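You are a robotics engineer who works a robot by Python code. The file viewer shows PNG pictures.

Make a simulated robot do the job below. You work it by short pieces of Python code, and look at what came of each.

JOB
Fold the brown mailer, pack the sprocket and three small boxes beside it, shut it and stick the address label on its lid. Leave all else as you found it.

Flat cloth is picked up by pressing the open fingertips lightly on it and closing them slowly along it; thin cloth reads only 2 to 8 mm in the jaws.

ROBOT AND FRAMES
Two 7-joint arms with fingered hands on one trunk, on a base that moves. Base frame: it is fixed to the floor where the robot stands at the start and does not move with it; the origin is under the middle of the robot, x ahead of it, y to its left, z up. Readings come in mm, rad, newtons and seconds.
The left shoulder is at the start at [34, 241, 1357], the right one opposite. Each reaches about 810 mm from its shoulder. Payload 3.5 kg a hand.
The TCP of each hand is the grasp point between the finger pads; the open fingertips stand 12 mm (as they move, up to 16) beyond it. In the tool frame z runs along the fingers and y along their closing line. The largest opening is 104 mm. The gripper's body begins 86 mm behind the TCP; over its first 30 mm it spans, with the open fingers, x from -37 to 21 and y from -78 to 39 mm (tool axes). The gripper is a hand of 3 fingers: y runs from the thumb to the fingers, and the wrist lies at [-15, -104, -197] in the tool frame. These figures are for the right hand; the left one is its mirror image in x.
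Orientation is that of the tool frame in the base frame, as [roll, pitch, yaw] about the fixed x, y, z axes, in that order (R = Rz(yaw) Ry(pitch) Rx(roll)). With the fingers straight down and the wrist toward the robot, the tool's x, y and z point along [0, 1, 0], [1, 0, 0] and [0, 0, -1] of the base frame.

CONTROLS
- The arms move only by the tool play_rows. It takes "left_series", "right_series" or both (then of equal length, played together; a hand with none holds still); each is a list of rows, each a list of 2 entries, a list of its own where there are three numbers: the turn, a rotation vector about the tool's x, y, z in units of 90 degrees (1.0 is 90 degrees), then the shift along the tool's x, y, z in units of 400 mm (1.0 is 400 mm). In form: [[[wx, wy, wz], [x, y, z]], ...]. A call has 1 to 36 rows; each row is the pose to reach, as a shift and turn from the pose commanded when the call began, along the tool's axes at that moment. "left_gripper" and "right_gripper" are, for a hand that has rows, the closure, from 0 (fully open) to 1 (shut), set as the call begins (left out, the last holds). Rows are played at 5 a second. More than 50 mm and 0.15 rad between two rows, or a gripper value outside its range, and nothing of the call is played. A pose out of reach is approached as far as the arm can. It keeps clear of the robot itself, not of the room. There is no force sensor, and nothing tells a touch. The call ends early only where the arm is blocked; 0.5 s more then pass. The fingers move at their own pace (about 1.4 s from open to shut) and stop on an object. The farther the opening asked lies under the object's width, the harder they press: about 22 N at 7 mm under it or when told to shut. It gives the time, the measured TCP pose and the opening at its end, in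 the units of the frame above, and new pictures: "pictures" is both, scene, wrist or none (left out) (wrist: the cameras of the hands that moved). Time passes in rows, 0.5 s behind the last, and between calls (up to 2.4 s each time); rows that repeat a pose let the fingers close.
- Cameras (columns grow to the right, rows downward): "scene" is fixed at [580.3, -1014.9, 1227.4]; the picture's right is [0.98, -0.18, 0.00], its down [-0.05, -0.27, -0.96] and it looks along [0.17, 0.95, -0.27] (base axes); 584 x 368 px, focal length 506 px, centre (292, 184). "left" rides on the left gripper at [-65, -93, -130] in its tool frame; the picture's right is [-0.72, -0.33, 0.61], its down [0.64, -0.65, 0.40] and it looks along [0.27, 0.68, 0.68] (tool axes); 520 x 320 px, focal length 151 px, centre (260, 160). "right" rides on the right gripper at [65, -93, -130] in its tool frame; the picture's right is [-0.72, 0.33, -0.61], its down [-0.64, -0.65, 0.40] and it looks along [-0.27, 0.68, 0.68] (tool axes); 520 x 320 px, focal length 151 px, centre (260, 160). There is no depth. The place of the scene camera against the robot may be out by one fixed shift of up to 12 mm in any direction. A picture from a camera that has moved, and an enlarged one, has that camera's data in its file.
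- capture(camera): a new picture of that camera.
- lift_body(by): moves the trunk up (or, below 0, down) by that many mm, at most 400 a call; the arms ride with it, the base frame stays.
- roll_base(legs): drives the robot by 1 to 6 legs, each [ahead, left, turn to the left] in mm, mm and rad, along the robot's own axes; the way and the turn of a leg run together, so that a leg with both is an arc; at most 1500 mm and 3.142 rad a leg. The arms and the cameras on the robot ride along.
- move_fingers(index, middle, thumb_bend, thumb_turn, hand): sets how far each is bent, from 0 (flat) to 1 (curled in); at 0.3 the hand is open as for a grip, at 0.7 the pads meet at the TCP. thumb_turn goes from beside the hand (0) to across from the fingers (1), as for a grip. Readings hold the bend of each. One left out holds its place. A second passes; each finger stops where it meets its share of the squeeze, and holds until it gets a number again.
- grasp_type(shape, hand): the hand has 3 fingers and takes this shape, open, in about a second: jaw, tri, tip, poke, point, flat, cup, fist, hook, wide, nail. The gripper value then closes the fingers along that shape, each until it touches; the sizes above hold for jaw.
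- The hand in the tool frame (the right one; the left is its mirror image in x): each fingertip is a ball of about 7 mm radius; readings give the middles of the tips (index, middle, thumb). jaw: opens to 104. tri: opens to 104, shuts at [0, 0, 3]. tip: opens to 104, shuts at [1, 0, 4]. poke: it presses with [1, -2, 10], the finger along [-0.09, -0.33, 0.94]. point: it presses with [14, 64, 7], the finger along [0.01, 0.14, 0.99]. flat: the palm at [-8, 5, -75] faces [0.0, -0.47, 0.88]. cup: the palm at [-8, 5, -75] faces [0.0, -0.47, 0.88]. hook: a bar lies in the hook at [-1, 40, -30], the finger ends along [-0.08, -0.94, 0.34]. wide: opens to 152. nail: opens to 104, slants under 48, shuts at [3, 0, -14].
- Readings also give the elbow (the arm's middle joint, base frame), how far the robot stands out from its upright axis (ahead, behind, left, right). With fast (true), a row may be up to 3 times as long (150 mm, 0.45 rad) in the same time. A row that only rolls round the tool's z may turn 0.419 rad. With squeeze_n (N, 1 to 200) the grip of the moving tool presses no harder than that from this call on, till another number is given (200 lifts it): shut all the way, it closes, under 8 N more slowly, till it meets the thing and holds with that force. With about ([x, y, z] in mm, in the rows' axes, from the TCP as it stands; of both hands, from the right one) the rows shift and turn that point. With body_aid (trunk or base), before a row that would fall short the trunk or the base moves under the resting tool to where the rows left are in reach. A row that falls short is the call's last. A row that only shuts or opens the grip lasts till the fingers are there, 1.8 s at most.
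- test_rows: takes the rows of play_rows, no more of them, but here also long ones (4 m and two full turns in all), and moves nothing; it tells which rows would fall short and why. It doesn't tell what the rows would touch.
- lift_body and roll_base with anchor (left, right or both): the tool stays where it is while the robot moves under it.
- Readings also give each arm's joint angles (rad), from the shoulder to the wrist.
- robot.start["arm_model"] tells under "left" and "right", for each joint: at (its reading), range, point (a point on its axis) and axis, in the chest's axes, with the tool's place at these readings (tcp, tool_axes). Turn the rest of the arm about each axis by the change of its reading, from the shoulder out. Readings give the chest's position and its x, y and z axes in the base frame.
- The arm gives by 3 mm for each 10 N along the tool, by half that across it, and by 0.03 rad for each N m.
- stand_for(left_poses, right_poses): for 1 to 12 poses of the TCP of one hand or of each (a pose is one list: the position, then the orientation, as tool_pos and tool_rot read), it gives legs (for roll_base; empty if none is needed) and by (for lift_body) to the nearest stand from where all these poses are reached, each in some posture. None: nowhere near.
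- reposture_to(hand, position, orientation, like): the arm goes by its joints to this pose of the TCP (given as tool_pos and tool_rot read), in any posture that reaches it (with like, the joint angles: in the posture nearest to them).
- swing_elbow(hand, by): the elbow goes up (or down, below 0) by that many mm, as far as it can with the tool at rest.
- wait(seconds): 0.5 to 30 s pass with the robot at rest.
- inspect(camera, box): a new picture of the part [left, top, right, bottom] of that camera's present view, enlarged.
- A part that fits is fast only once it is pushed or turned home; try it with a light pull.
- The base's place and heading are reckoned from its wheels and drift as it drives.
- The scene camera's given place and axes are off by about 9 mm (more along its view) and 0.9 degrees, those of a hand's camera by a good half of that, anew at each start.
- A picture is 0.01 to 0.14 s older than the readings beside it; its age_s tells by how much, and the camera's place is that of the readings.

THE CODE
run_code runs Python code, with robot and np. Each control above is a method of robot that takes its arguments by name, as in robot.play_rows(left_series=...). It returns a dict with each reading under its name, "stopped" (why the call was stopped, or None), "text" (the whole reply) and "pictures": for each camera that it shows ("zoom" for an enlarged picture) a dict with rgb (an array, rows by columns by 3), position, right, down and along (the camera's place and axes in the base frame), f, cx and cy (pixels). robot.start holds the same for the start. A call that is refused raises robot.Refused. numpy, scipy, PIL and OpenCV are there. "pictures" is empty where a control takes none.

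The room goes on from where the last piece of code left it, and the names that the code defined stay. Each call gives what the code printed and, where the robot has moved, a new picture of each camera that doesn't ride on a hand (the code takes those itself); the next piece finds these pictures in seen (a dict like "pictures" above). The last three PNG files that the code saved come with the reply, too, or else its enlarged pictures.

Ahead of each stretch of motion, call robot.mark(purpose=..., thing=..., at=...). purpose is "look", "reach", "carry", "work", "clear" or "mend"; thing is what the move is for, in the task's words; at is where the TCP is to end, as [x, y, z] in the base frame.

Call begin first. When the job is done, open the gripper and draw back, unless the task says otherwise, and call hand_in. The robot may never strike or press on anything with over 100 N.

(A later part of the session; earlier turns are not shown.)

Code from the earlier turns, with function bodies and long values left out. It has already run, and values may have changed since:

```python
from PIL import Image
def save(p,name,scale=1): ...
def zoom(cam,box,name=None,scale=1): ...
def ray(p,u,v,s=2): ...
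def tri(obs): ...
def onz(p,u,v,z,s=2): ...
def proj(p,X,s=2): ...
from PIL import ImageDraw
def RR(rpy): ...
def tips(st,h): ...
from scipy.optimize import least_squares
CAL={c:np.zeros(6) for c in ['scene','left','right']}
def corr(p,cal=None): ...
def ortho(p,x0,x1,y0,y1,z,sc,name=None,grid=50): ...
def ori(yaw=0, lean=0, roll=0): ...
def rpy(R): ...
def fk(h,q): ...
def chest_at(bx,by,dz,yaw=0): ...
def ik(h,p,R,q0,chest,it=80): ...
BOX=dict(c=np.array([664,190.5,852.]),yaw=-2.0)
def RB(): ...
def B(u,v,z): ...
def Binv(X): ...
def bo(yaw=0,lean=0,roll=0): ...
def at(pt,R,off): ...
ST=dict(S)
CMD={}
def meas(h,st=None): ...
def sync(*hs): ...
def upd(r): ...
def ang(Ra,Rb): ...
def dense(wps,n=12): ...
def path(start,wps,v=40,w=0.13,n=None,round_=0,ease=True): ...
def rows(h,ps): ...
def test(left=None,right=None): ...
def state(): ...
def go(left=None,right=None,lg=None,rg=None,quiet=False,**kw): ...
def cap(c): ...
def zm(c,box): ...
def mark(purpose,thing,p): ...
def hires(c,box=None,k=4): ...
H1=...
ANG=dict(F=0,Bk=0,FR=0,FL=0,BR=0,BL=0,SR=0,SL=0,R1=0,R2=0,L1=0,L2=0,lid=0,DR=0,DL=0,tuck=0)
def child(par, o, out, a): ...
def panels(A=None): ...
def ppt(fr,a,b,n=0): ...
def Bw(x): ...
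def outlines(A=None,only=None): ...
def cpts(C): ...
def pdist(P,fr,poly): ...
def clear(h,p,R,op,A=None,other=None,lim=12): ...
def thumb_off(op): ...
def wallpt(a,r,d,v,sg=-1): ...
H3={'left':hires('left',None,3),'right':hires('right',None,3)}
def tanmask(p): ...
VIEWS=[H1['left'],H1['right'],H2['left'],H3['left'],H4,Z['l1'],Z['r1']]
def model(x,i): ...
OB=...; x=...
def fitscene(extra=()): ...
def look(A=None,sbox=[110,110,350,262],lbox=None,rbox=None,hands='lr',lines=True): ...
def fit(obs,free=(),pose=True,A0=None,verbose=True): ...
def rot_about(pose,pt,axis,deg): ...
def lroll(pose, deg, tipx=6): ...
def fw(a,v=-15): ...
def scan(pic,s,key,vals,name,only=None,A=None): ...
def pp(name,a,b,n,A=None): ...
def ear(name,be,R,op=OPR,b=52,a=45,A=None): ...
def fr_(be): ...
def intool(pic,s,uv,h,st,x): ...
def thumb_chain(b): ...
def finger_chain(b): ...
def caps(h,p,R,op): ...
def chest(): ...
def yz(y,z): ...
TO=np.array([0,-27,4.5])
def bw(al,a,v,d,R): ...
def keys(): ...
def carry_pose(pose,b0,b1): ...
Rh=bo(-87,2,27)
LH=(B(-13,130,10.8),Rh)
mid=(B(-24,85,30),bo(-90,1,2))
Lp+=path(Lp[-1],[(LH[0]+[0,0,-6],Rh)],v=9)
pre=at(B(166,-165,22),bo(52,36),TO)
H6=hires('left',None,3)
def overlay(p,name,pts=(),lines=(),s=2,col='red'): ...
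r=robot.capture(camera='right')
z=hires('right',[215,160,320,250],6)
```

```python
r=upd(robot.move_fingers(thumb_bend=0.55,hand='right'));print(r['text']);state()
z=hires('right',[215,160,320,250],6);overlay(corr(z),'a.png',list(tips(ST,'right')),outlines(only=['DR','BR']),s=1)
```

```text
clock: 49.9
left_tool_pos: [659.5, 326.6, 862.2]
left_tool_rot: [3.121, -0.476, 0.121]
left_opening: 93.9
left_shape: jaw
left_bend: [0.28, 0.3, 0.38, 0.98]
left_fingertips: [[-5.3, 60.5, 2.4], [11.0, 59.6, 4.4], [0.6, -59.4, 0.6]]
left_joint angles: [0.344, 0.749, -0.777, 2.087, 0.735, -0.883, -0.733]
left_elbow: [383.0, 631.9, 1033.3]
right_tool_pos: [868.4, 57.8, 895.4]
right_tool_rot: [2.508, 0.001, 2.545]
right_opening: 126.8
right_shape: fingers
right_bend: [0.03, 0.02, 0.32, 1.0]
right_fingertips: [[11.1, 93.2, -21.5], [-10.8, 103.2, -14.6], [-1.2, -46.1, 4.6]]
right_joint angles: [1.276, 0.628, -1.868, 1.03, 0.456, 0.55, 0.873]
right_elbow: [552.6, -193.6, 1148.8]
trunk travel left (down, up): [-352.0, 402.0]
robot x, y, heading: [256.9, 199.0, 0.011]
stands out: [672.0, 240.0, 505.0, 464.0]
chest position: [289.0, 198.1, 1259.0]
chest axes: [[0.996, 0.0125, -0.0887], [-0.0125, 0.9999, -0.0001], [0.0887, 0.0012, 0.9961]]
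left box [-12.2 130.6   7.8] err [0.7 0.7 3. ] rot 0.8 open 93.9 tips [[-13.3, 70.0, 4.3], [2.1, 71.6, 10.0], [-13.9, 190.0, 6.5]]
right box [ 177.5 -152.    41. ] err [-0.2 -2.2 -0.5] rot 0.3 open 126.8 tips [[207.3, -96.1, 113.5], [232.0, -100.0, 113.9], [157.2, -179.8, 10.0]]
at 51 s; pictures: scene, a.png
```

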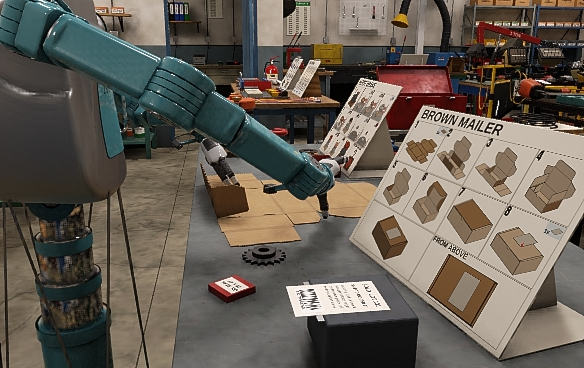

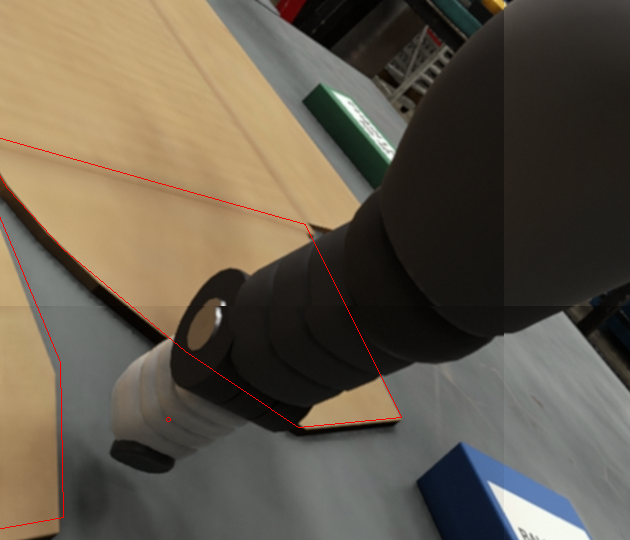

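```python
Rn=bo(52,36)
pre=at(B(171,-160,12),Rn,TO)
mark('reach','brown mailer lid flap',pre[0])
go(None,[CMD['right']]+path(CMD['right'],[pre],n=5),rg=0.63)
print(ST['right_bend'],ST['right_fingertips'],ST['left_bend'],ST['left_fingertips'])
z=hires('right',[215,160,300,240],6);overlay(corr(z),'a.png',list(tips(ST,'right')),outlines(only=['DR','BR']),s=2)
z2=zm('scene',[290,185,387,246]);overlay(corr(z2),'b.png',list(tips(ST,'right')),outlines(only=['DR','BR']),s=2)
```

```text
left box [-12.1 130.6   7.8] err [0.8 0.7 3. ] rot 0.8 open 93.9 tips [[-13.2, 70.0, 4.3], [2.2, 71.6, 10.0], [-13.8, 190.0, 6.5]]
right box [ 183.1 -147.2   30.7] err [ 0.4 -2.3 -0.8] rot 0.3 open 39.9 tips [[192.8, -125.2, 43.4], [206.9, -135.5, 43.8], [170.7, -163.8, 12.0]]
[0.55, 0.55, 0.55, 1.0] [[5.9, 26.3, 3.6], [-11.5, 27.0, 3.6], [-0.5, -27.7, 2.8]] [0.28, 0.3, 0.38, 0.98] [[-5.3, 60.5, 2.4], [11.0, 59.6, 4.4], [0.6, -59.4, 0.6]]
at 57 s; pictures: scene, a.png, b.png
```

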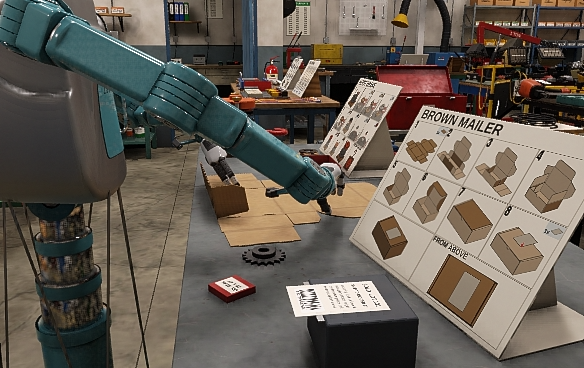

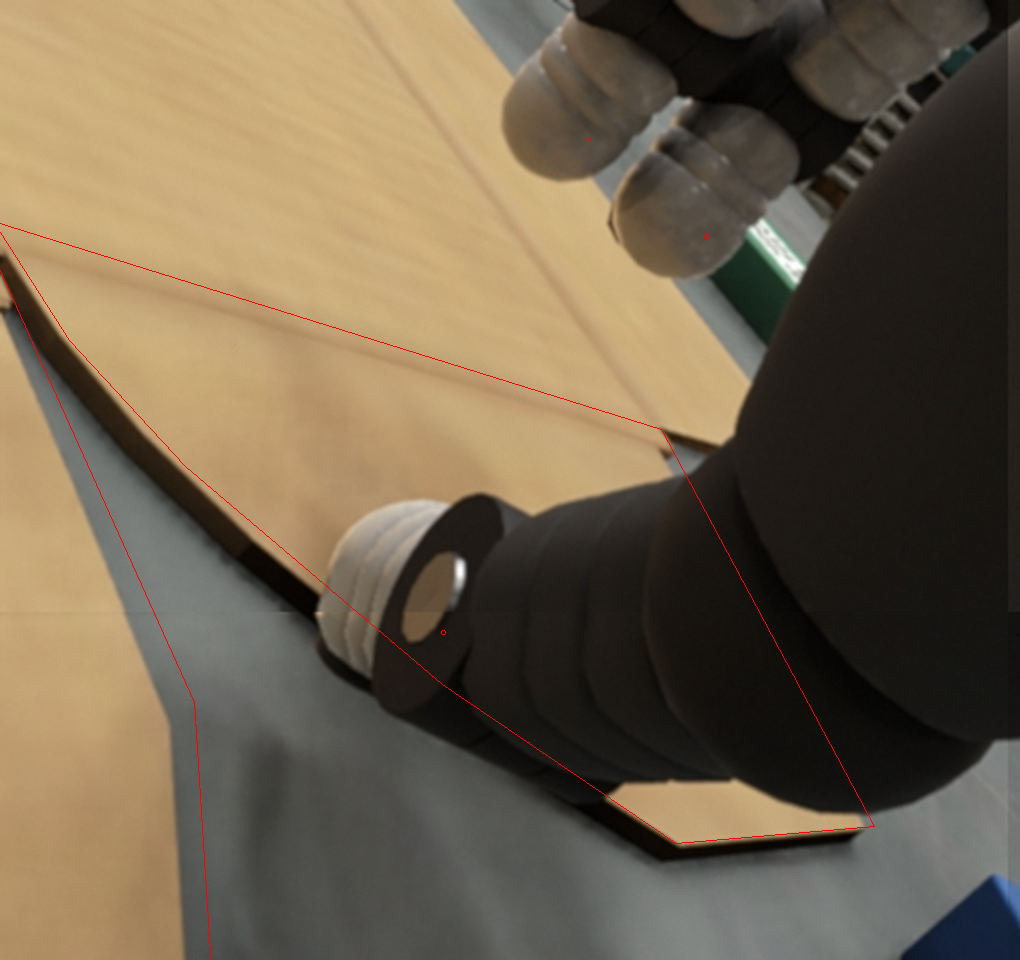

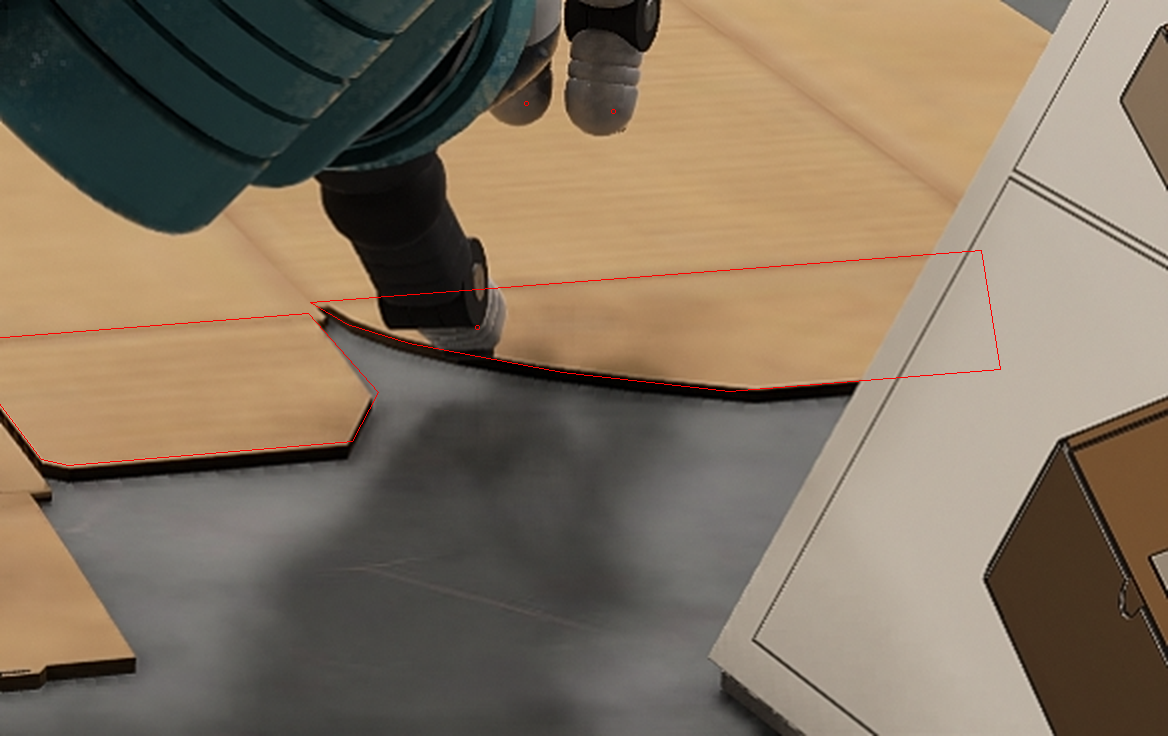

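```python
TO=np.array([0,-27.5,3.2]);Rn=bo(48,36)
off=CMD['right'][0]-meas('right')[0];off[2]=0
def nail(s,z,R=None): return at(B(171+s*.68,-162+s*.73,z)+off,Rn if R is None else R,TO)
mark('work','brown mailer lid flap',nail(20,3)[0])
go(None,path(CMD['right'],[nail(2,3)],n=3));print(ST['right_bend'],ST['right_fingertips'])
z=hires('right',[215,160,300,240],6);save(z,'b.png',2)
go(None,path(CMD['right'],[nail(19,3)],v=5));print(ST['right_bend'],ST['right_fingertips'])
z=hires('right',[215,160,300,240],6);save(z,'a.png',2)
z2=zm('scene',[290,185,387,246]);overlay(corr(z2),'c.png',list(tips(ST,'right')),outlines(only=['DR','BR']),s=2)
```

```text
left box [-12.1 130.5   7.9] err [0.8 0.6 3.1] rot 0.9 open 93.9 tips [[-14.2, 70.8, 4.8], [2.2, 71.5, 10.1], [-13.8, 189.9, 6.6]]
right box [ 184.8 -145.5   22.7] err [-0.8 -2.5  0.9] rot 0.3 open 39.6 tips [[196.0, -124.2, 35.3], [209.3, -135.4, 35.8], [172.0, -159.8, 5.0]]
[0.55, 0.55, 0.55, 1.0] [[5.9, 26.3, 3.6], [-11.5, 27.0, 3.6], [0.0, -25.9, 2.9]]
left box [-12.5 130.1   7.8] err [0.5 0.2 3. ] rot 0.9 open 93.9 tips [[-14.4, 69.2, 4.4], [1.8, 71.1, 10.0], [-14.1, 189.5, 6.5]]
right box [ 194.8 -134.8   24.3] err [-2.3 -4.3  2.5] rot 0.3 open 41.5 tips [[206.1, -113.4, 36.7], [219.4, -124.6, 37.1], [178.7, -150.3, 5.2]]
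[0.55, 0.55, 0.53, 1.0] [[5.9, 26.3, 3.6], [-11.5, 27.0, 3.6], [1.5, -29.2, 2.5]]
at 63 s; pictures: scene, b.png, a.png, c.png
```

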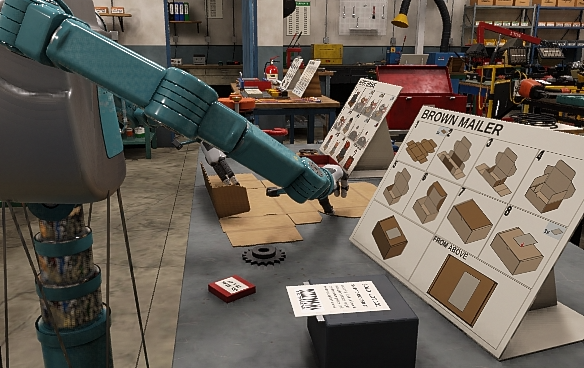

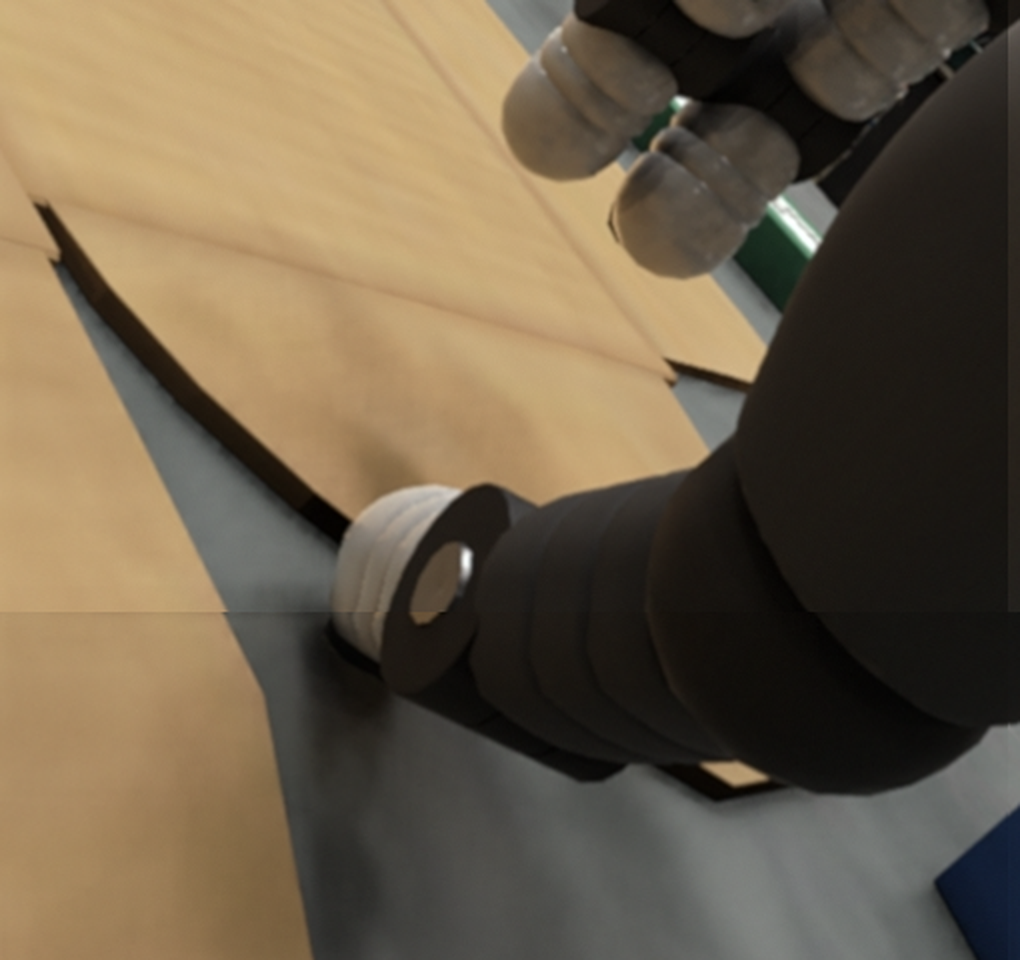

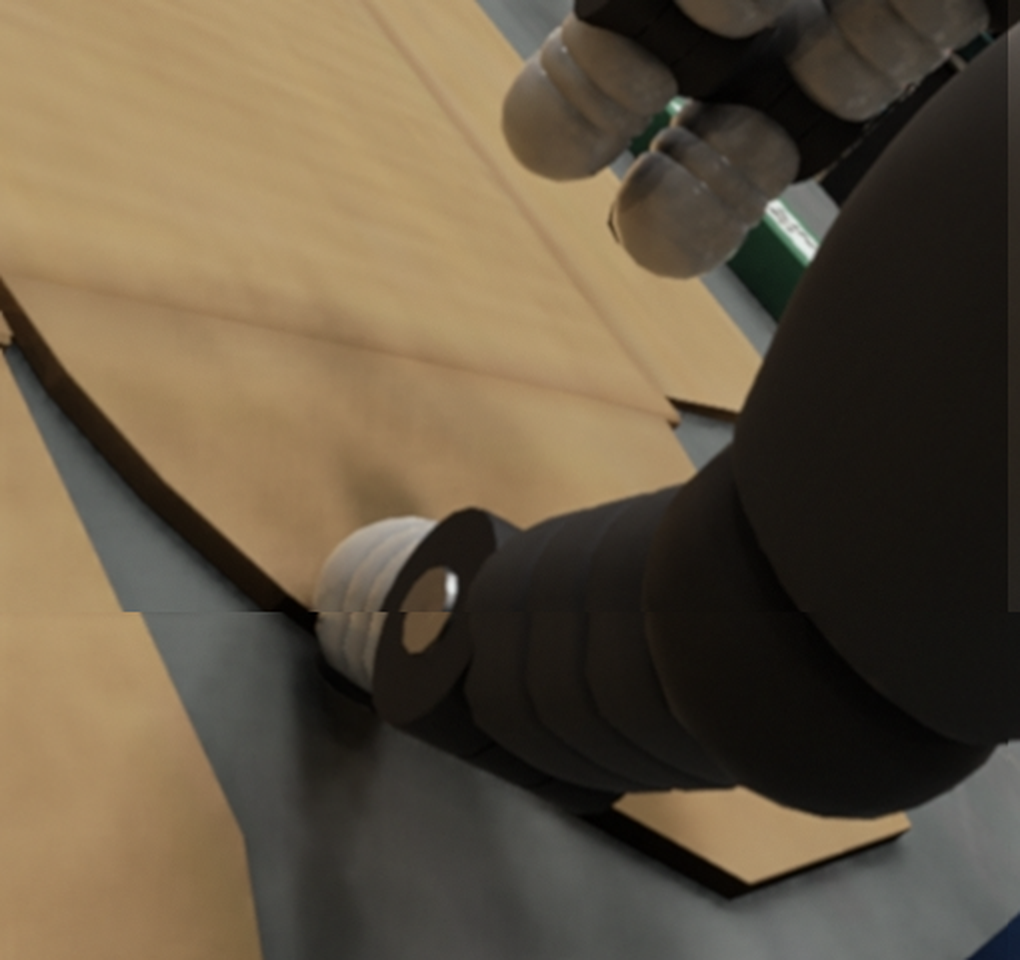

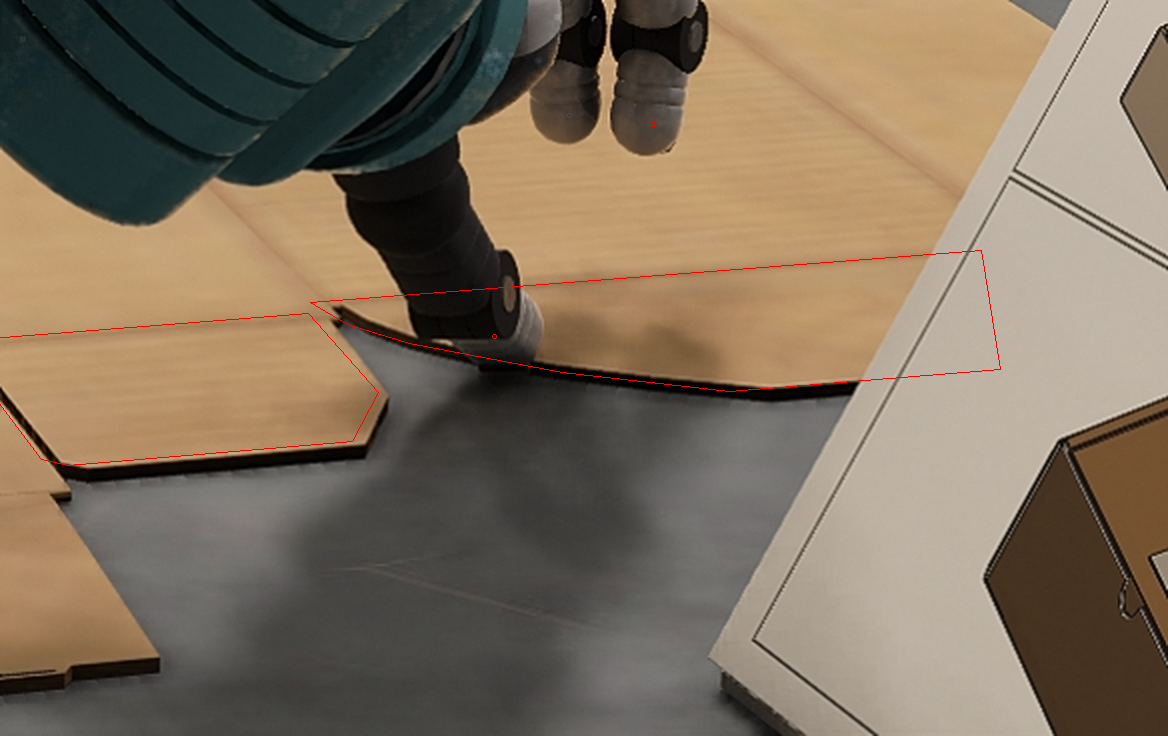

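```python
go(None,path(CMD['right'],[nail(20,15)],v=4));print(ST['right_bend'],ST['right_fingertips'])
z=hires('right',[215,160,300,240],6);save(z,'a.png',2)
z2=zm('scene',[290,185,387,246]);overlay(corr(z2),'c.png',list(tips(ST,'right')),outlines(only=['DR','BR']),s=2)
```

```text
left box [-11.9 128.6   7. ] err [ 1.2 -1.3  2.2] rot 0.7 open 93.9 tips [[-13.9, 67.7, 3.8], [2.3, 69.6, 9.4], [-12.8, 187.4, 5.2]]
right box [ 197.1 -136.3   31.5] err [-0.5 -6.4 -2.3] rot 0.4 open 37.8 tips [[208.4, -114.9, 43.9], [221.7, -126.2, 44.4], [183.7, -151.8, 11.2]]
[0.55, 0.55, 0.56, 1.0] [[5.9, 26.3, 3.6], [-11.5, 27.0, 3.6], [-0.4, -28.4, 4.6]]
at 69 s; pictures: scene, a.png, c.png
```

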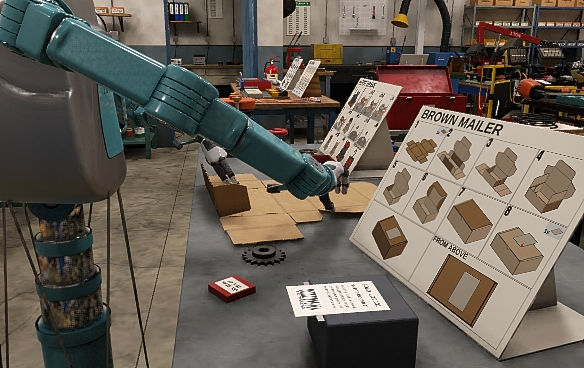

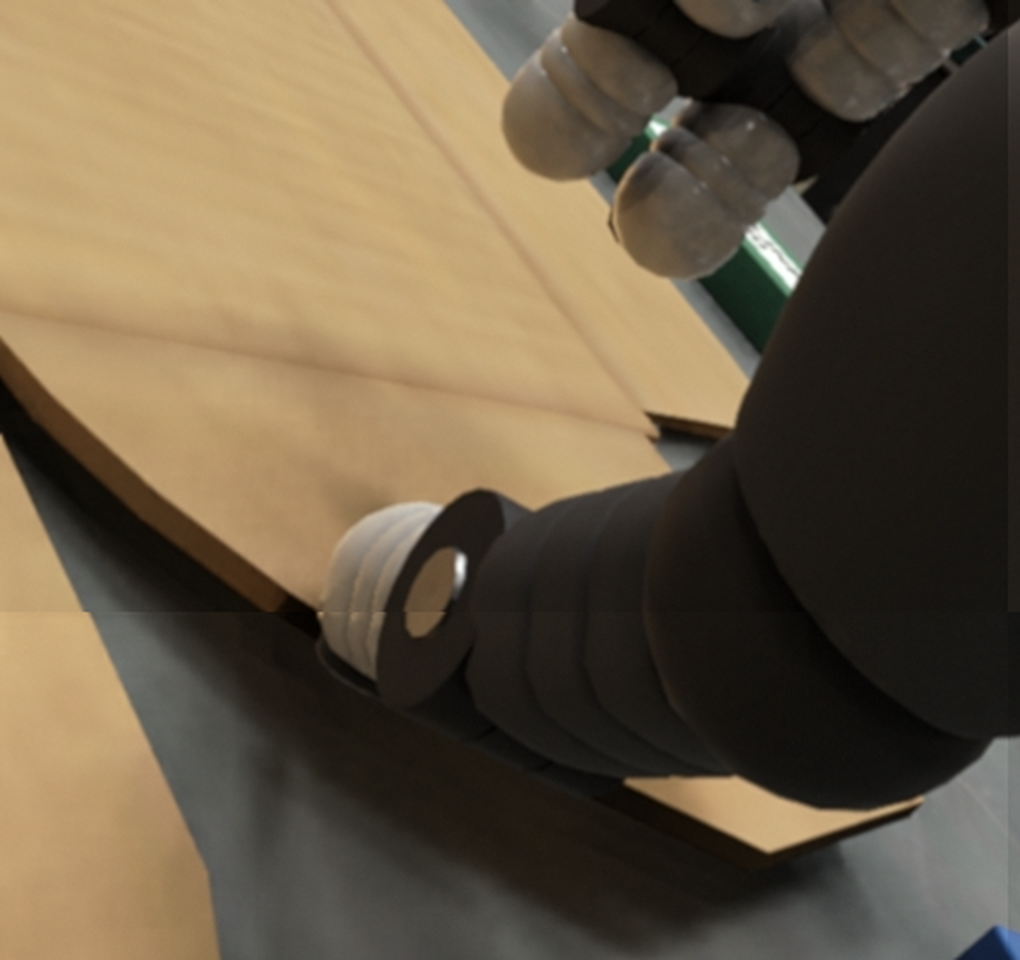

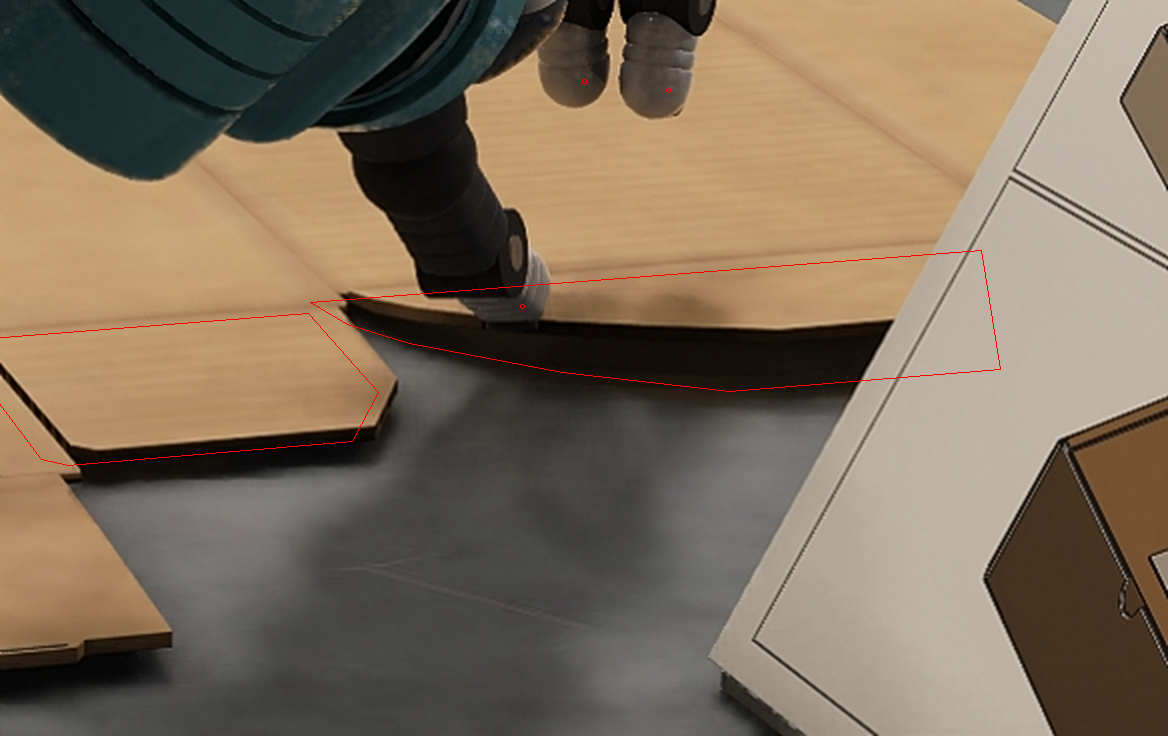

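```python
im=Image.fromarray(np.asarray(z2['rgb']).astype(np.uint8)).crop((205,110,325,190)).resize((1080,720),Image.BICUBIC)
im=im.point(lambda v:int(255*(v/255)**0.5));im.save('a.png')
im=Image.fromarray(np.asarray(z['rgb']).astype(np.uint8)).crop((80,220,320,400)).resize((1080,810),Image.BICUBIC)
im=im.point(lambda v:int(255*(v/255)**0.5));im.save('b.png')
H7=hires('scene',[190,140,400,260],5);overlay(corr(H7),'c.png',[],outlines(),s=1)
```

```text
at 72 s; pictures: a.png, b.png, c.png
```

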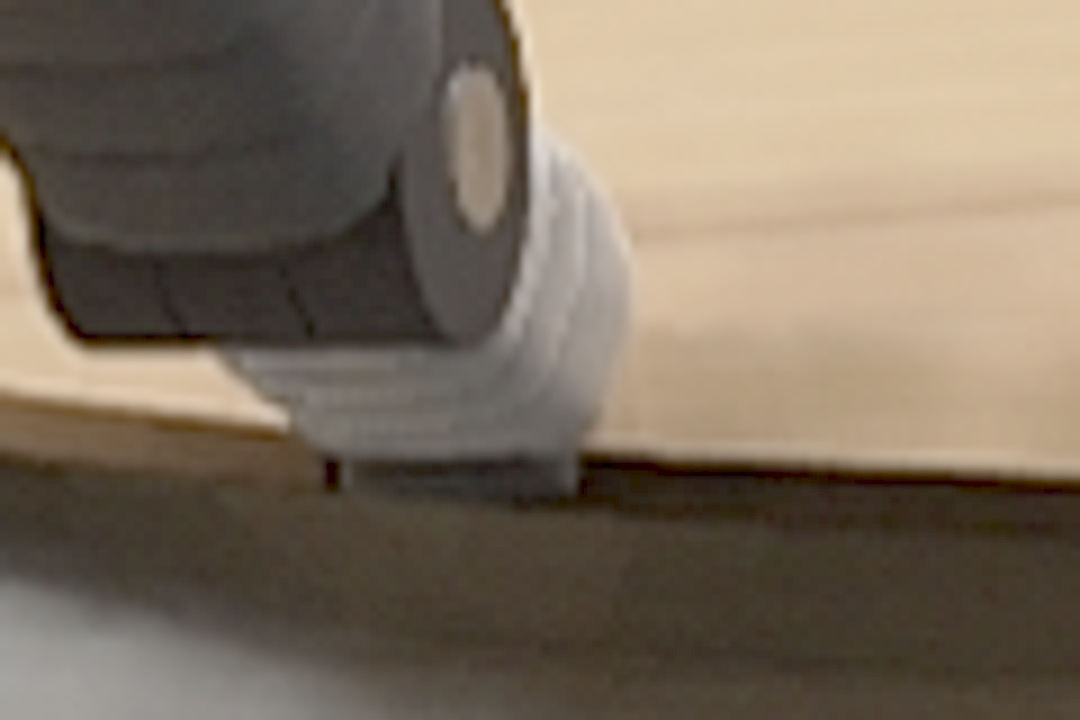

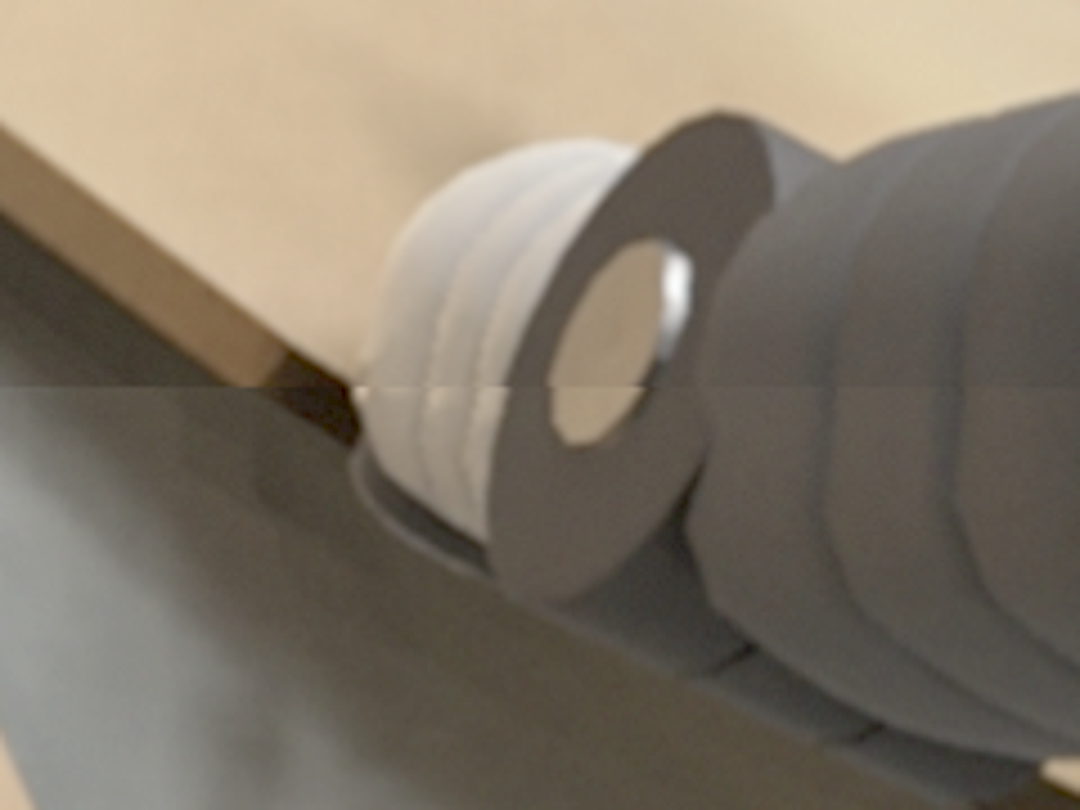

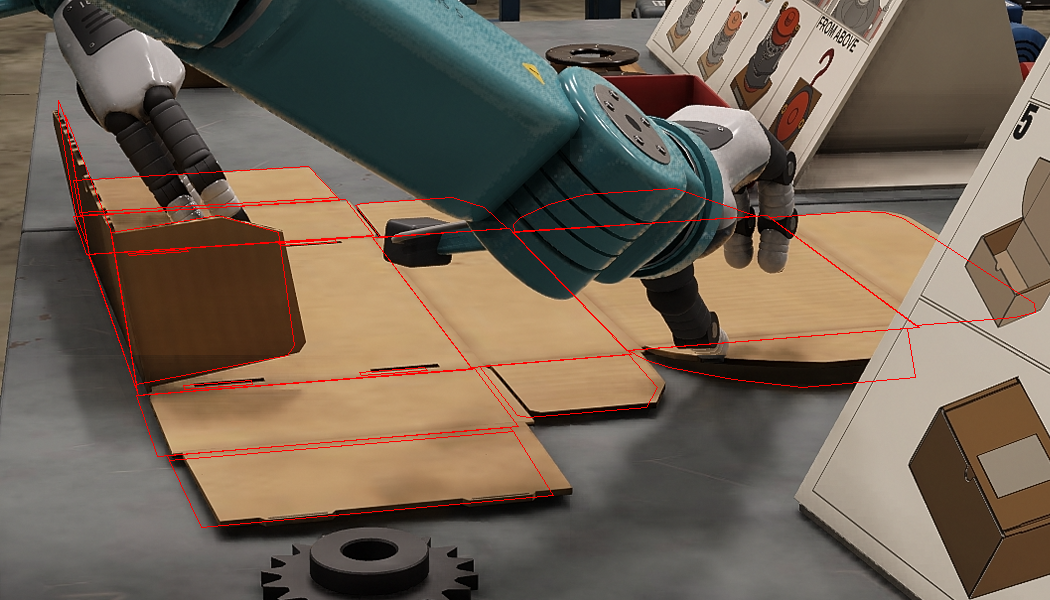

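```python
p0=CMD['right'][0]+CMD['right'][1]@TO
tg=at(p0+RB()@[-3,6,28],bo(50,48),TO)
mark('work','brown mailer back wall',tg[0])
go(path(CMD['left'],[(CMD['left'][0]+[0,0,-5],CMD['left'][1])],n=2),path(CMD['right'],[tg],v=5,w=.04));print(ST['right_bend'],ST['right_fingertips'],ST['left_bend'])
z=hires('right',[215,160,300,240],6);save(z,'a.png',2)
H7=hires('scene',[190,140,400,260],5);overlay(corr(H7),'c.png',[],outlines(),s=1)
```

```text
left box [-11.5 128.2   7.1] err [ 1.6 -1.7  7.3] rot 1.0 open 93.9 tips [[-13.2, 67.3, 3.8], [3.0, 69.2, 9.4], [-12.1, 186.0, 6.4]]
right box [ 192.6 -128.3   64.6] err [ 1.1 -1.4 -1. ] rot 0.2 open 39.3 tips [[201.1, -109.1, 81.8], [214.7, -119.9, 82.3], [182.8, -140.1, 41.6]]
[0.55, 0.55, 0.55, 1.0] [[5.9, 26.3, 3.6], [-11.5, 27.0, 3.6], [-0.1, -27.4, 3.9]] [0.28, 0.3, 0.38, 0.99]
at 77 s; pictures: scene, a.png, c.png
```

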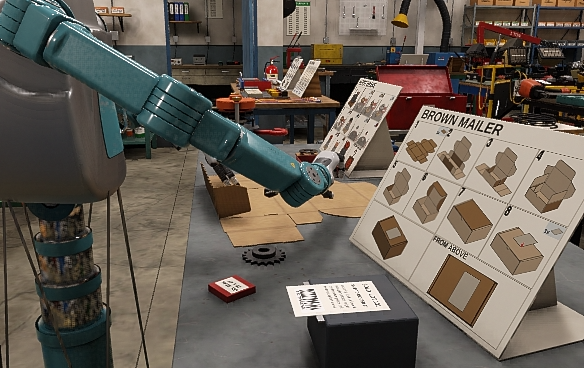

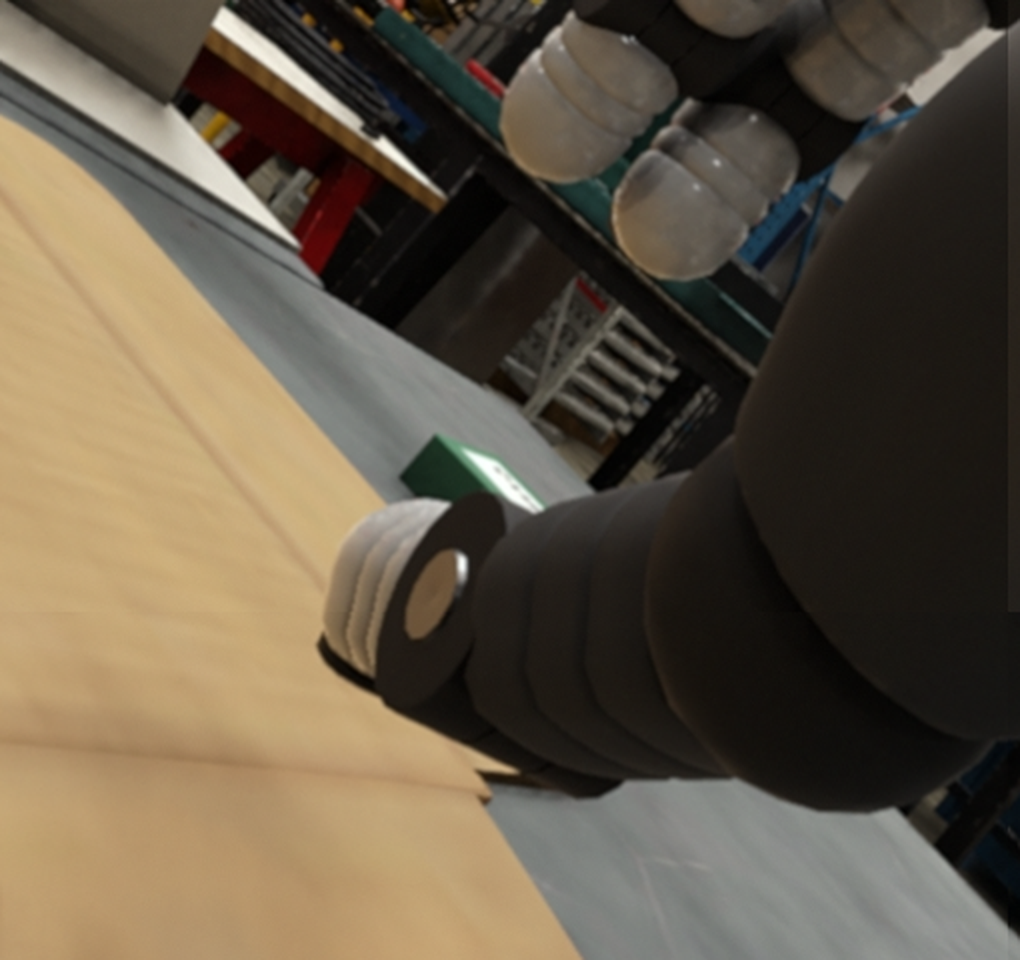

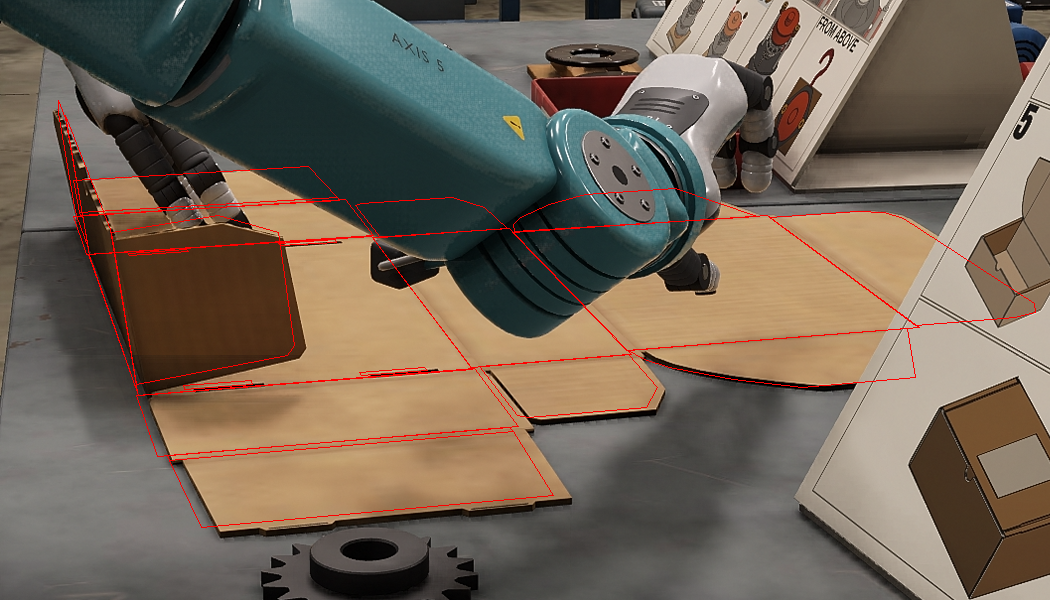

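```python
zr=hires('right',[215,160,300,240],6);pr,Rr_=meas('right');TR=tips(ST,'right')
KN2=[(zr,2,TR[0],(561,120),3),(zr,2,TR[1],(680,215),3)]
# left fingertips as seen in the stitched view H4 (holding pose at the start)
VIEWS=VIEWS[:5];OB=OB[:5]
lt=np.array([[-5.9,41.6,4.3],[11.1,41.8,4.1]])
def res2(x):
    r=[]
    for i,(k,uv) in enumerate(OB):
        p,X,Nn=model(x,i);d=p['along']+np.outer((uv[:,0]-p['cx'])/p['f'],p['right'])+np.outer((uv[:,1]-p['cy'])/p['f'],p['down'])
        Y=p['position']+d*((x[14]-p['position'][2])/d[:,2])[:,None];rr_=np.linalg.norm(Y-p['position'],axis=1)
        r+=list(((Y-X[k])*Nn[k]).sum(1)/(rr_**2/(p['position'][2]-x[14])/400*1.0+1.0)*.5)
    cal={'left':x[0:6],'right':x[6:12]}
    for q,s_,X,uv,sg in KN2: r+=list((proj(corr(q,cal),X,s_)-uv)/sg/2)
    M=np.stack([H3['left'][k] for k in('right','down','along')],1)
    Rl=RR([3.127,-0.141,-0.034]);Xl=np.array([672.9,252.6,897.1])+lt@Rl.T
    r+=list(((proj(corr(H3['left'],cal),Xl,1)-[[762,492],[732,513]])/3).ravel())
    return np.r_[r,x[0:6]/[3,3,4,.35,.35,.35],x[6:12]/[3,3,4,.35,.35,.35],(x[14]-852.5)/.7,x[16:19],x[19:]/2]
x[16:19]=0
s=least_squares(res2,x,loss='soft_l1');x=s.x
print(np.round(x[:12],2).tolist(),np.round(x[12:16],2).tolist(),np.std(s.fun),s.fun[-40:-29])
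CAL['left']=x[0:6].copy();CAL['right']=x[6:12].copy()
BOX['c']=x[12:15].copy();BOX['yaw']=float(x[15]);CAL['scene']=fitscene()
BOX['c'][:2]=[684,198];BOX['yaw']=5
fit([(H7,1,'R2',76,-71,0,(219,531)),(H7,1,'R2',76,71,0,(570,498)),(H7,1,'base',-56.6,-111.5,0,(199,388)),(H7,1,'base',-25.4,-111.5,0,(265,384)),(H7,1,'base',25.4,-111.5,0,(371,375)),(H7,1,'base',56.6,-111.5,0,(438,370))])
overlay(corr(H7),'c.png',list(tips(ST,'right')),outlines(),s=1)
for uv in[(126,400),(142,360),(175,112)]: print('table edge',onz(corr(H1['scene']),*uv,849.5,1))
print(onz(corr(H1['scene']),85,845,849.5,1));state()
```

```text
[2.69, -0.18, 7.92, 0.09, 0.17, 0.26, 0.22, 1.22, -0.64, 0.04, -0.45, -0.25] [666.81, 197.17, 852.52, -1.95] 0.2503833745978262 [-0.1  0.1  0.   0.2 -0.2  0.2  0.3  0.2 -0.1  0.8  1. ]
[-1.96, -2.82, 5.2, 0.47, 0.27, -0.27] [-0.2  0.  -0.9  0.2  0.8 -0.  -0.   0.2 -0.4  0.2 -1.1  0.2  1.   0.1  0.1  0.  -0.1 -0.   0.3 -0.3  0.1 -0.2 -0.4  0.   0.2  0.4  0.7 -0.7  0.4
  0.2 -0.1 -0.1 -0.1 -0.1]
box [687.2 193.  852.5] 4.33 {} res [-0.1 -0.5  0.2 -0.4 -1.6  0.6 -0.5 -0.1  1.2  0.1  0.8 -0. ]
table edge [544.  -34.9 849.5]
table edge [549.8  10.  849.5]
table edge [563.8 410.7 849.5]
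[ 538.7 -369.9  849.5]
left box [-16.8 132.9   9. ] err [ 1.6 -1.7  7.3] rot 1.0 open 93.9 tips [[-18.9, 72.0, 5.6], [-2.7, 73.8, 11.2], [-17.1, 190.7, 8.3]]
right box [ 185.7 -124.9   66.5] err [ 1.1 -1.4 -1. ] rot 0.2 open 39.3 tips [[194.3, -105.7, 83.7], [207.9, -116.6, 84.2], [175.8, -136.6, 43.4]]
at 80 s; pictures: c.png
```

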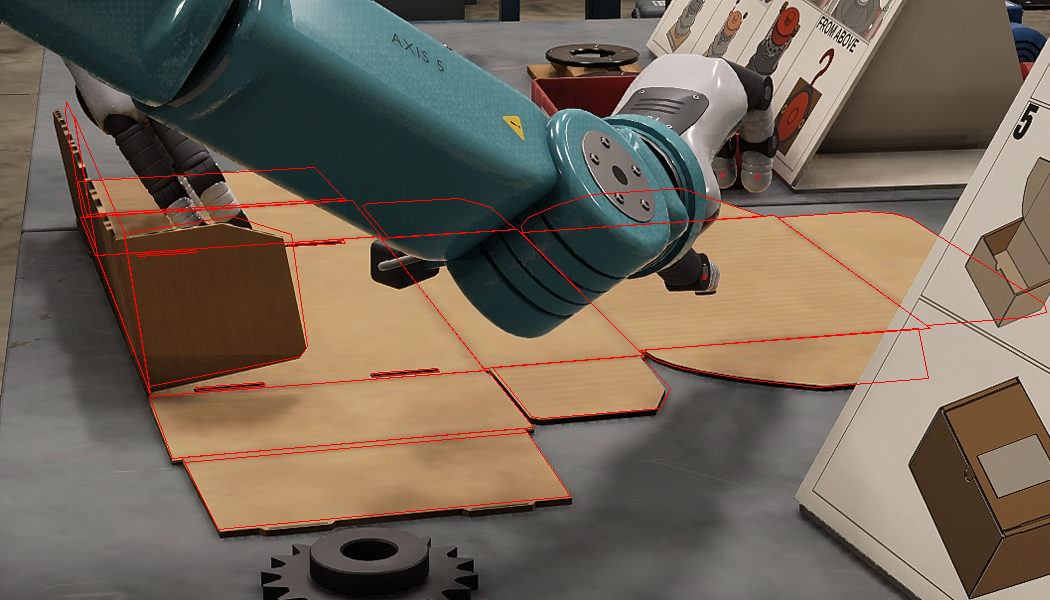

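```python
BOX.update(c=np.array([685.5,195,852.5]),yaw=5.1);ANG['F']=81
B0=dict(BOX);B1=dict(c=np.array([589.,200,852.5]),yaw=-2.0)
Rpull=bo(-93,1,-5)
def pull(u,z=12): return at(B(u,35,z),Rpull,[-2.7,0,2.4])
st=pull(-67)
def bmix(t): return dict(c=B0['c']*(1-t)+B1['c']*t,yaw=B0['yaw']+(B1['yaw']-B0['yaw'])*t**1.5)
wps=[(CMD['left'][0]+[0,0,20],CMD['left'][1]),pull(-40,24)]
Lp=path(CMD['left'],wps+[pull(-58)],v=25,w=.12,round_=12)
Lp2=path(Lp[-1],[st]+[carry_pose(st,B0,bmix(t)) for t in np.linspace(.1,1,10)],v=13)
print([clear('left',*p,104,lim=6) for p in Lp+[st]])
BOX.update(B1)
Rhs=yz((.88,-.25,-.42),(.1,.9,-.42));FO=np.array([-2.5,58.5,3.5])
pre=at(B(190,-225,45),Rhs,FO)
BOX.update(B0)
Rp=path(CMD['right'],[(CMD['right'][0]+[-15,-25,25],CMD['right'][1]),pre],v=25,w=.12,round_=15)
print(len(Lp),len(Lp2),len(Rp),pre[0],Rhs.round(2).tolist());test(Lp+Lp2,Rp)
print([clear('right',*p,104,lim=10) for p in Rp])
q=ST['right_joint angles']
for p in Rp[::3]+[Rp[-1]]: q,e,a,P=ik('right',*p,q,chest());print(q.round(1),P[5].round(),P[3].round())
```

```text
[{'base': ('f', 1), 'SL': ('t2', 1), 'L1': ('t2', 3), 'table': ('f', 4)}, {}, {}, {}, {}, {}, {}, {'base': ('f', 3), 'table': ('f', 6)}, {'base': ('f', 3), 'F': ('f', -2), 'table': ('f', 6)}]
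8 9 18 [721.3 -17.6 925.4] [[0.49, 0.87, 0.1], [0.31, -0.28, 0.91], [0.81, -0.42, -0.4]]
every row is in reach
left fingertips at the last pose, as now bent (base frame): [[516.0, 176.0, 866.0], [533.0, 177.0, 862.0], [534.0, 294.0, 864.0]]
right fingertips at the last pose, as now bent (base frame): [[748.0, -20.0, 917.0], [740.0, -26.0, 902.0], [699.0, -8.0, 934.0]]
[{}, {}, {}, {}, {}, {}, {}, {}, {}, {}, {}, {}, {}, {}, {}, {}, {}, {}]
[ 0.9  0.6 -1.2  1.  -0.   0.6  1. ] [ 761. -108.  982.] [ 517. -190. 1092.]
[ 0.9  0.8 -1.2  1.3 -0.1  0.4  1.3] [ 725. -130. 1001.] [ 484. -233. 1098.]
[ 0.9  0.9 -1.3  1.5  0.2  0.2  1.4] [ 691. -136. 1007.] [ 465. -261. 1116.]
[ 0.9  1.  -1.3  1.6  0.6  0.1  1.3] [ 661. -144. 1015.] [ 448. -282. 1134.]
[ 0.8  1.1 -1.2  1.8  1.2 -0.1  1.1] [ 635. -153. 1024.] [ 424. -297. 1139.]
[ 0.5  1.1 -0.9  1.8  1.3 -0.3  1.2] [ 614. -165. 1033.] [ 386. -302. 1122.]
[ 0.3  1.1 -0.6  1.9  1.3 -0.4  1.3] [ 604. -172. 1036.] [ 367. -301. 1110.]
at 82 s; pictures: scene
```

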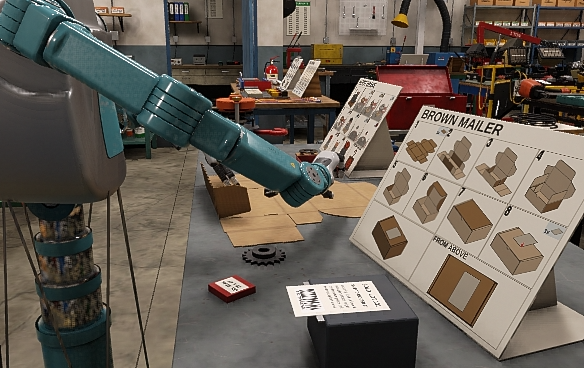

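```python
Rpull=bo(-86.7,1,-5);st=pull(-67)
print(Binv(st[0]+np.array([[-6,57.5,3.1],[10.8,58.7,4.4],[.7,-59,1.7]])@st[1].T))
Lp=path(CMD['left'],[(CMD['left'][0]+[0,0,20],CMD['left'][1]),pull(-40,24),pull(-58)],v=25,w=.12,round_=12)
Lp2=path(Lp[-1],[st]+[carry_pose(st,B0,bmix(t)) for t in np.linspace(.1,1,10)],v=12)
mark('work','brown mailer, to the table edge',Lp2[-1][0])
go(Lp+Lp2,Rp,rg=0)
BOX.update(B1);state()
V=look(hands='lr',sbox=[130,130,370,281])
```

```text
[[-66.9 -22.6  12.6]
 [-50.3 -22.9   9.9]
 [-67.   94.1  11.4]]
left box [-153.    55.5   14.1] err [ 2.  -0.7 -0.1] rot 0.1 open 95.3 tips [[-162.5, -2.0, 12.5], [-146.3, -4.7, 9.8], [-148.6, 114.9, 12.1]]
right box [  16.5 -214.5   72.2] err [-0.3  0.4 -0.7] rot 0.3 open 97.8 tips [[68.6, -231.6, 51.4], [61.3, -235.0, 36.2], [-31.7, -192.0, 95.8]]
left box [-62.   34.6  14.1] err [ 2.  -0.7 -0.1] rot 0.1 open 95.3 tips [[-64.4, -23.7, 12.5], [-47.9, -24.4, 9.8], [-65.1, 94.1, 12.1]]
right box [ 139.5 -212.5   72.2] err [-0.3  0.4 -0.7] rot 0.3 open 97.8 tips [[193.3, -223.0, 51.4], [186.5, -227.2, 36.2], [88.9, -196.1, 95.8]]
at 95 s; pictures: scene, c.png, a.png, b.png
```

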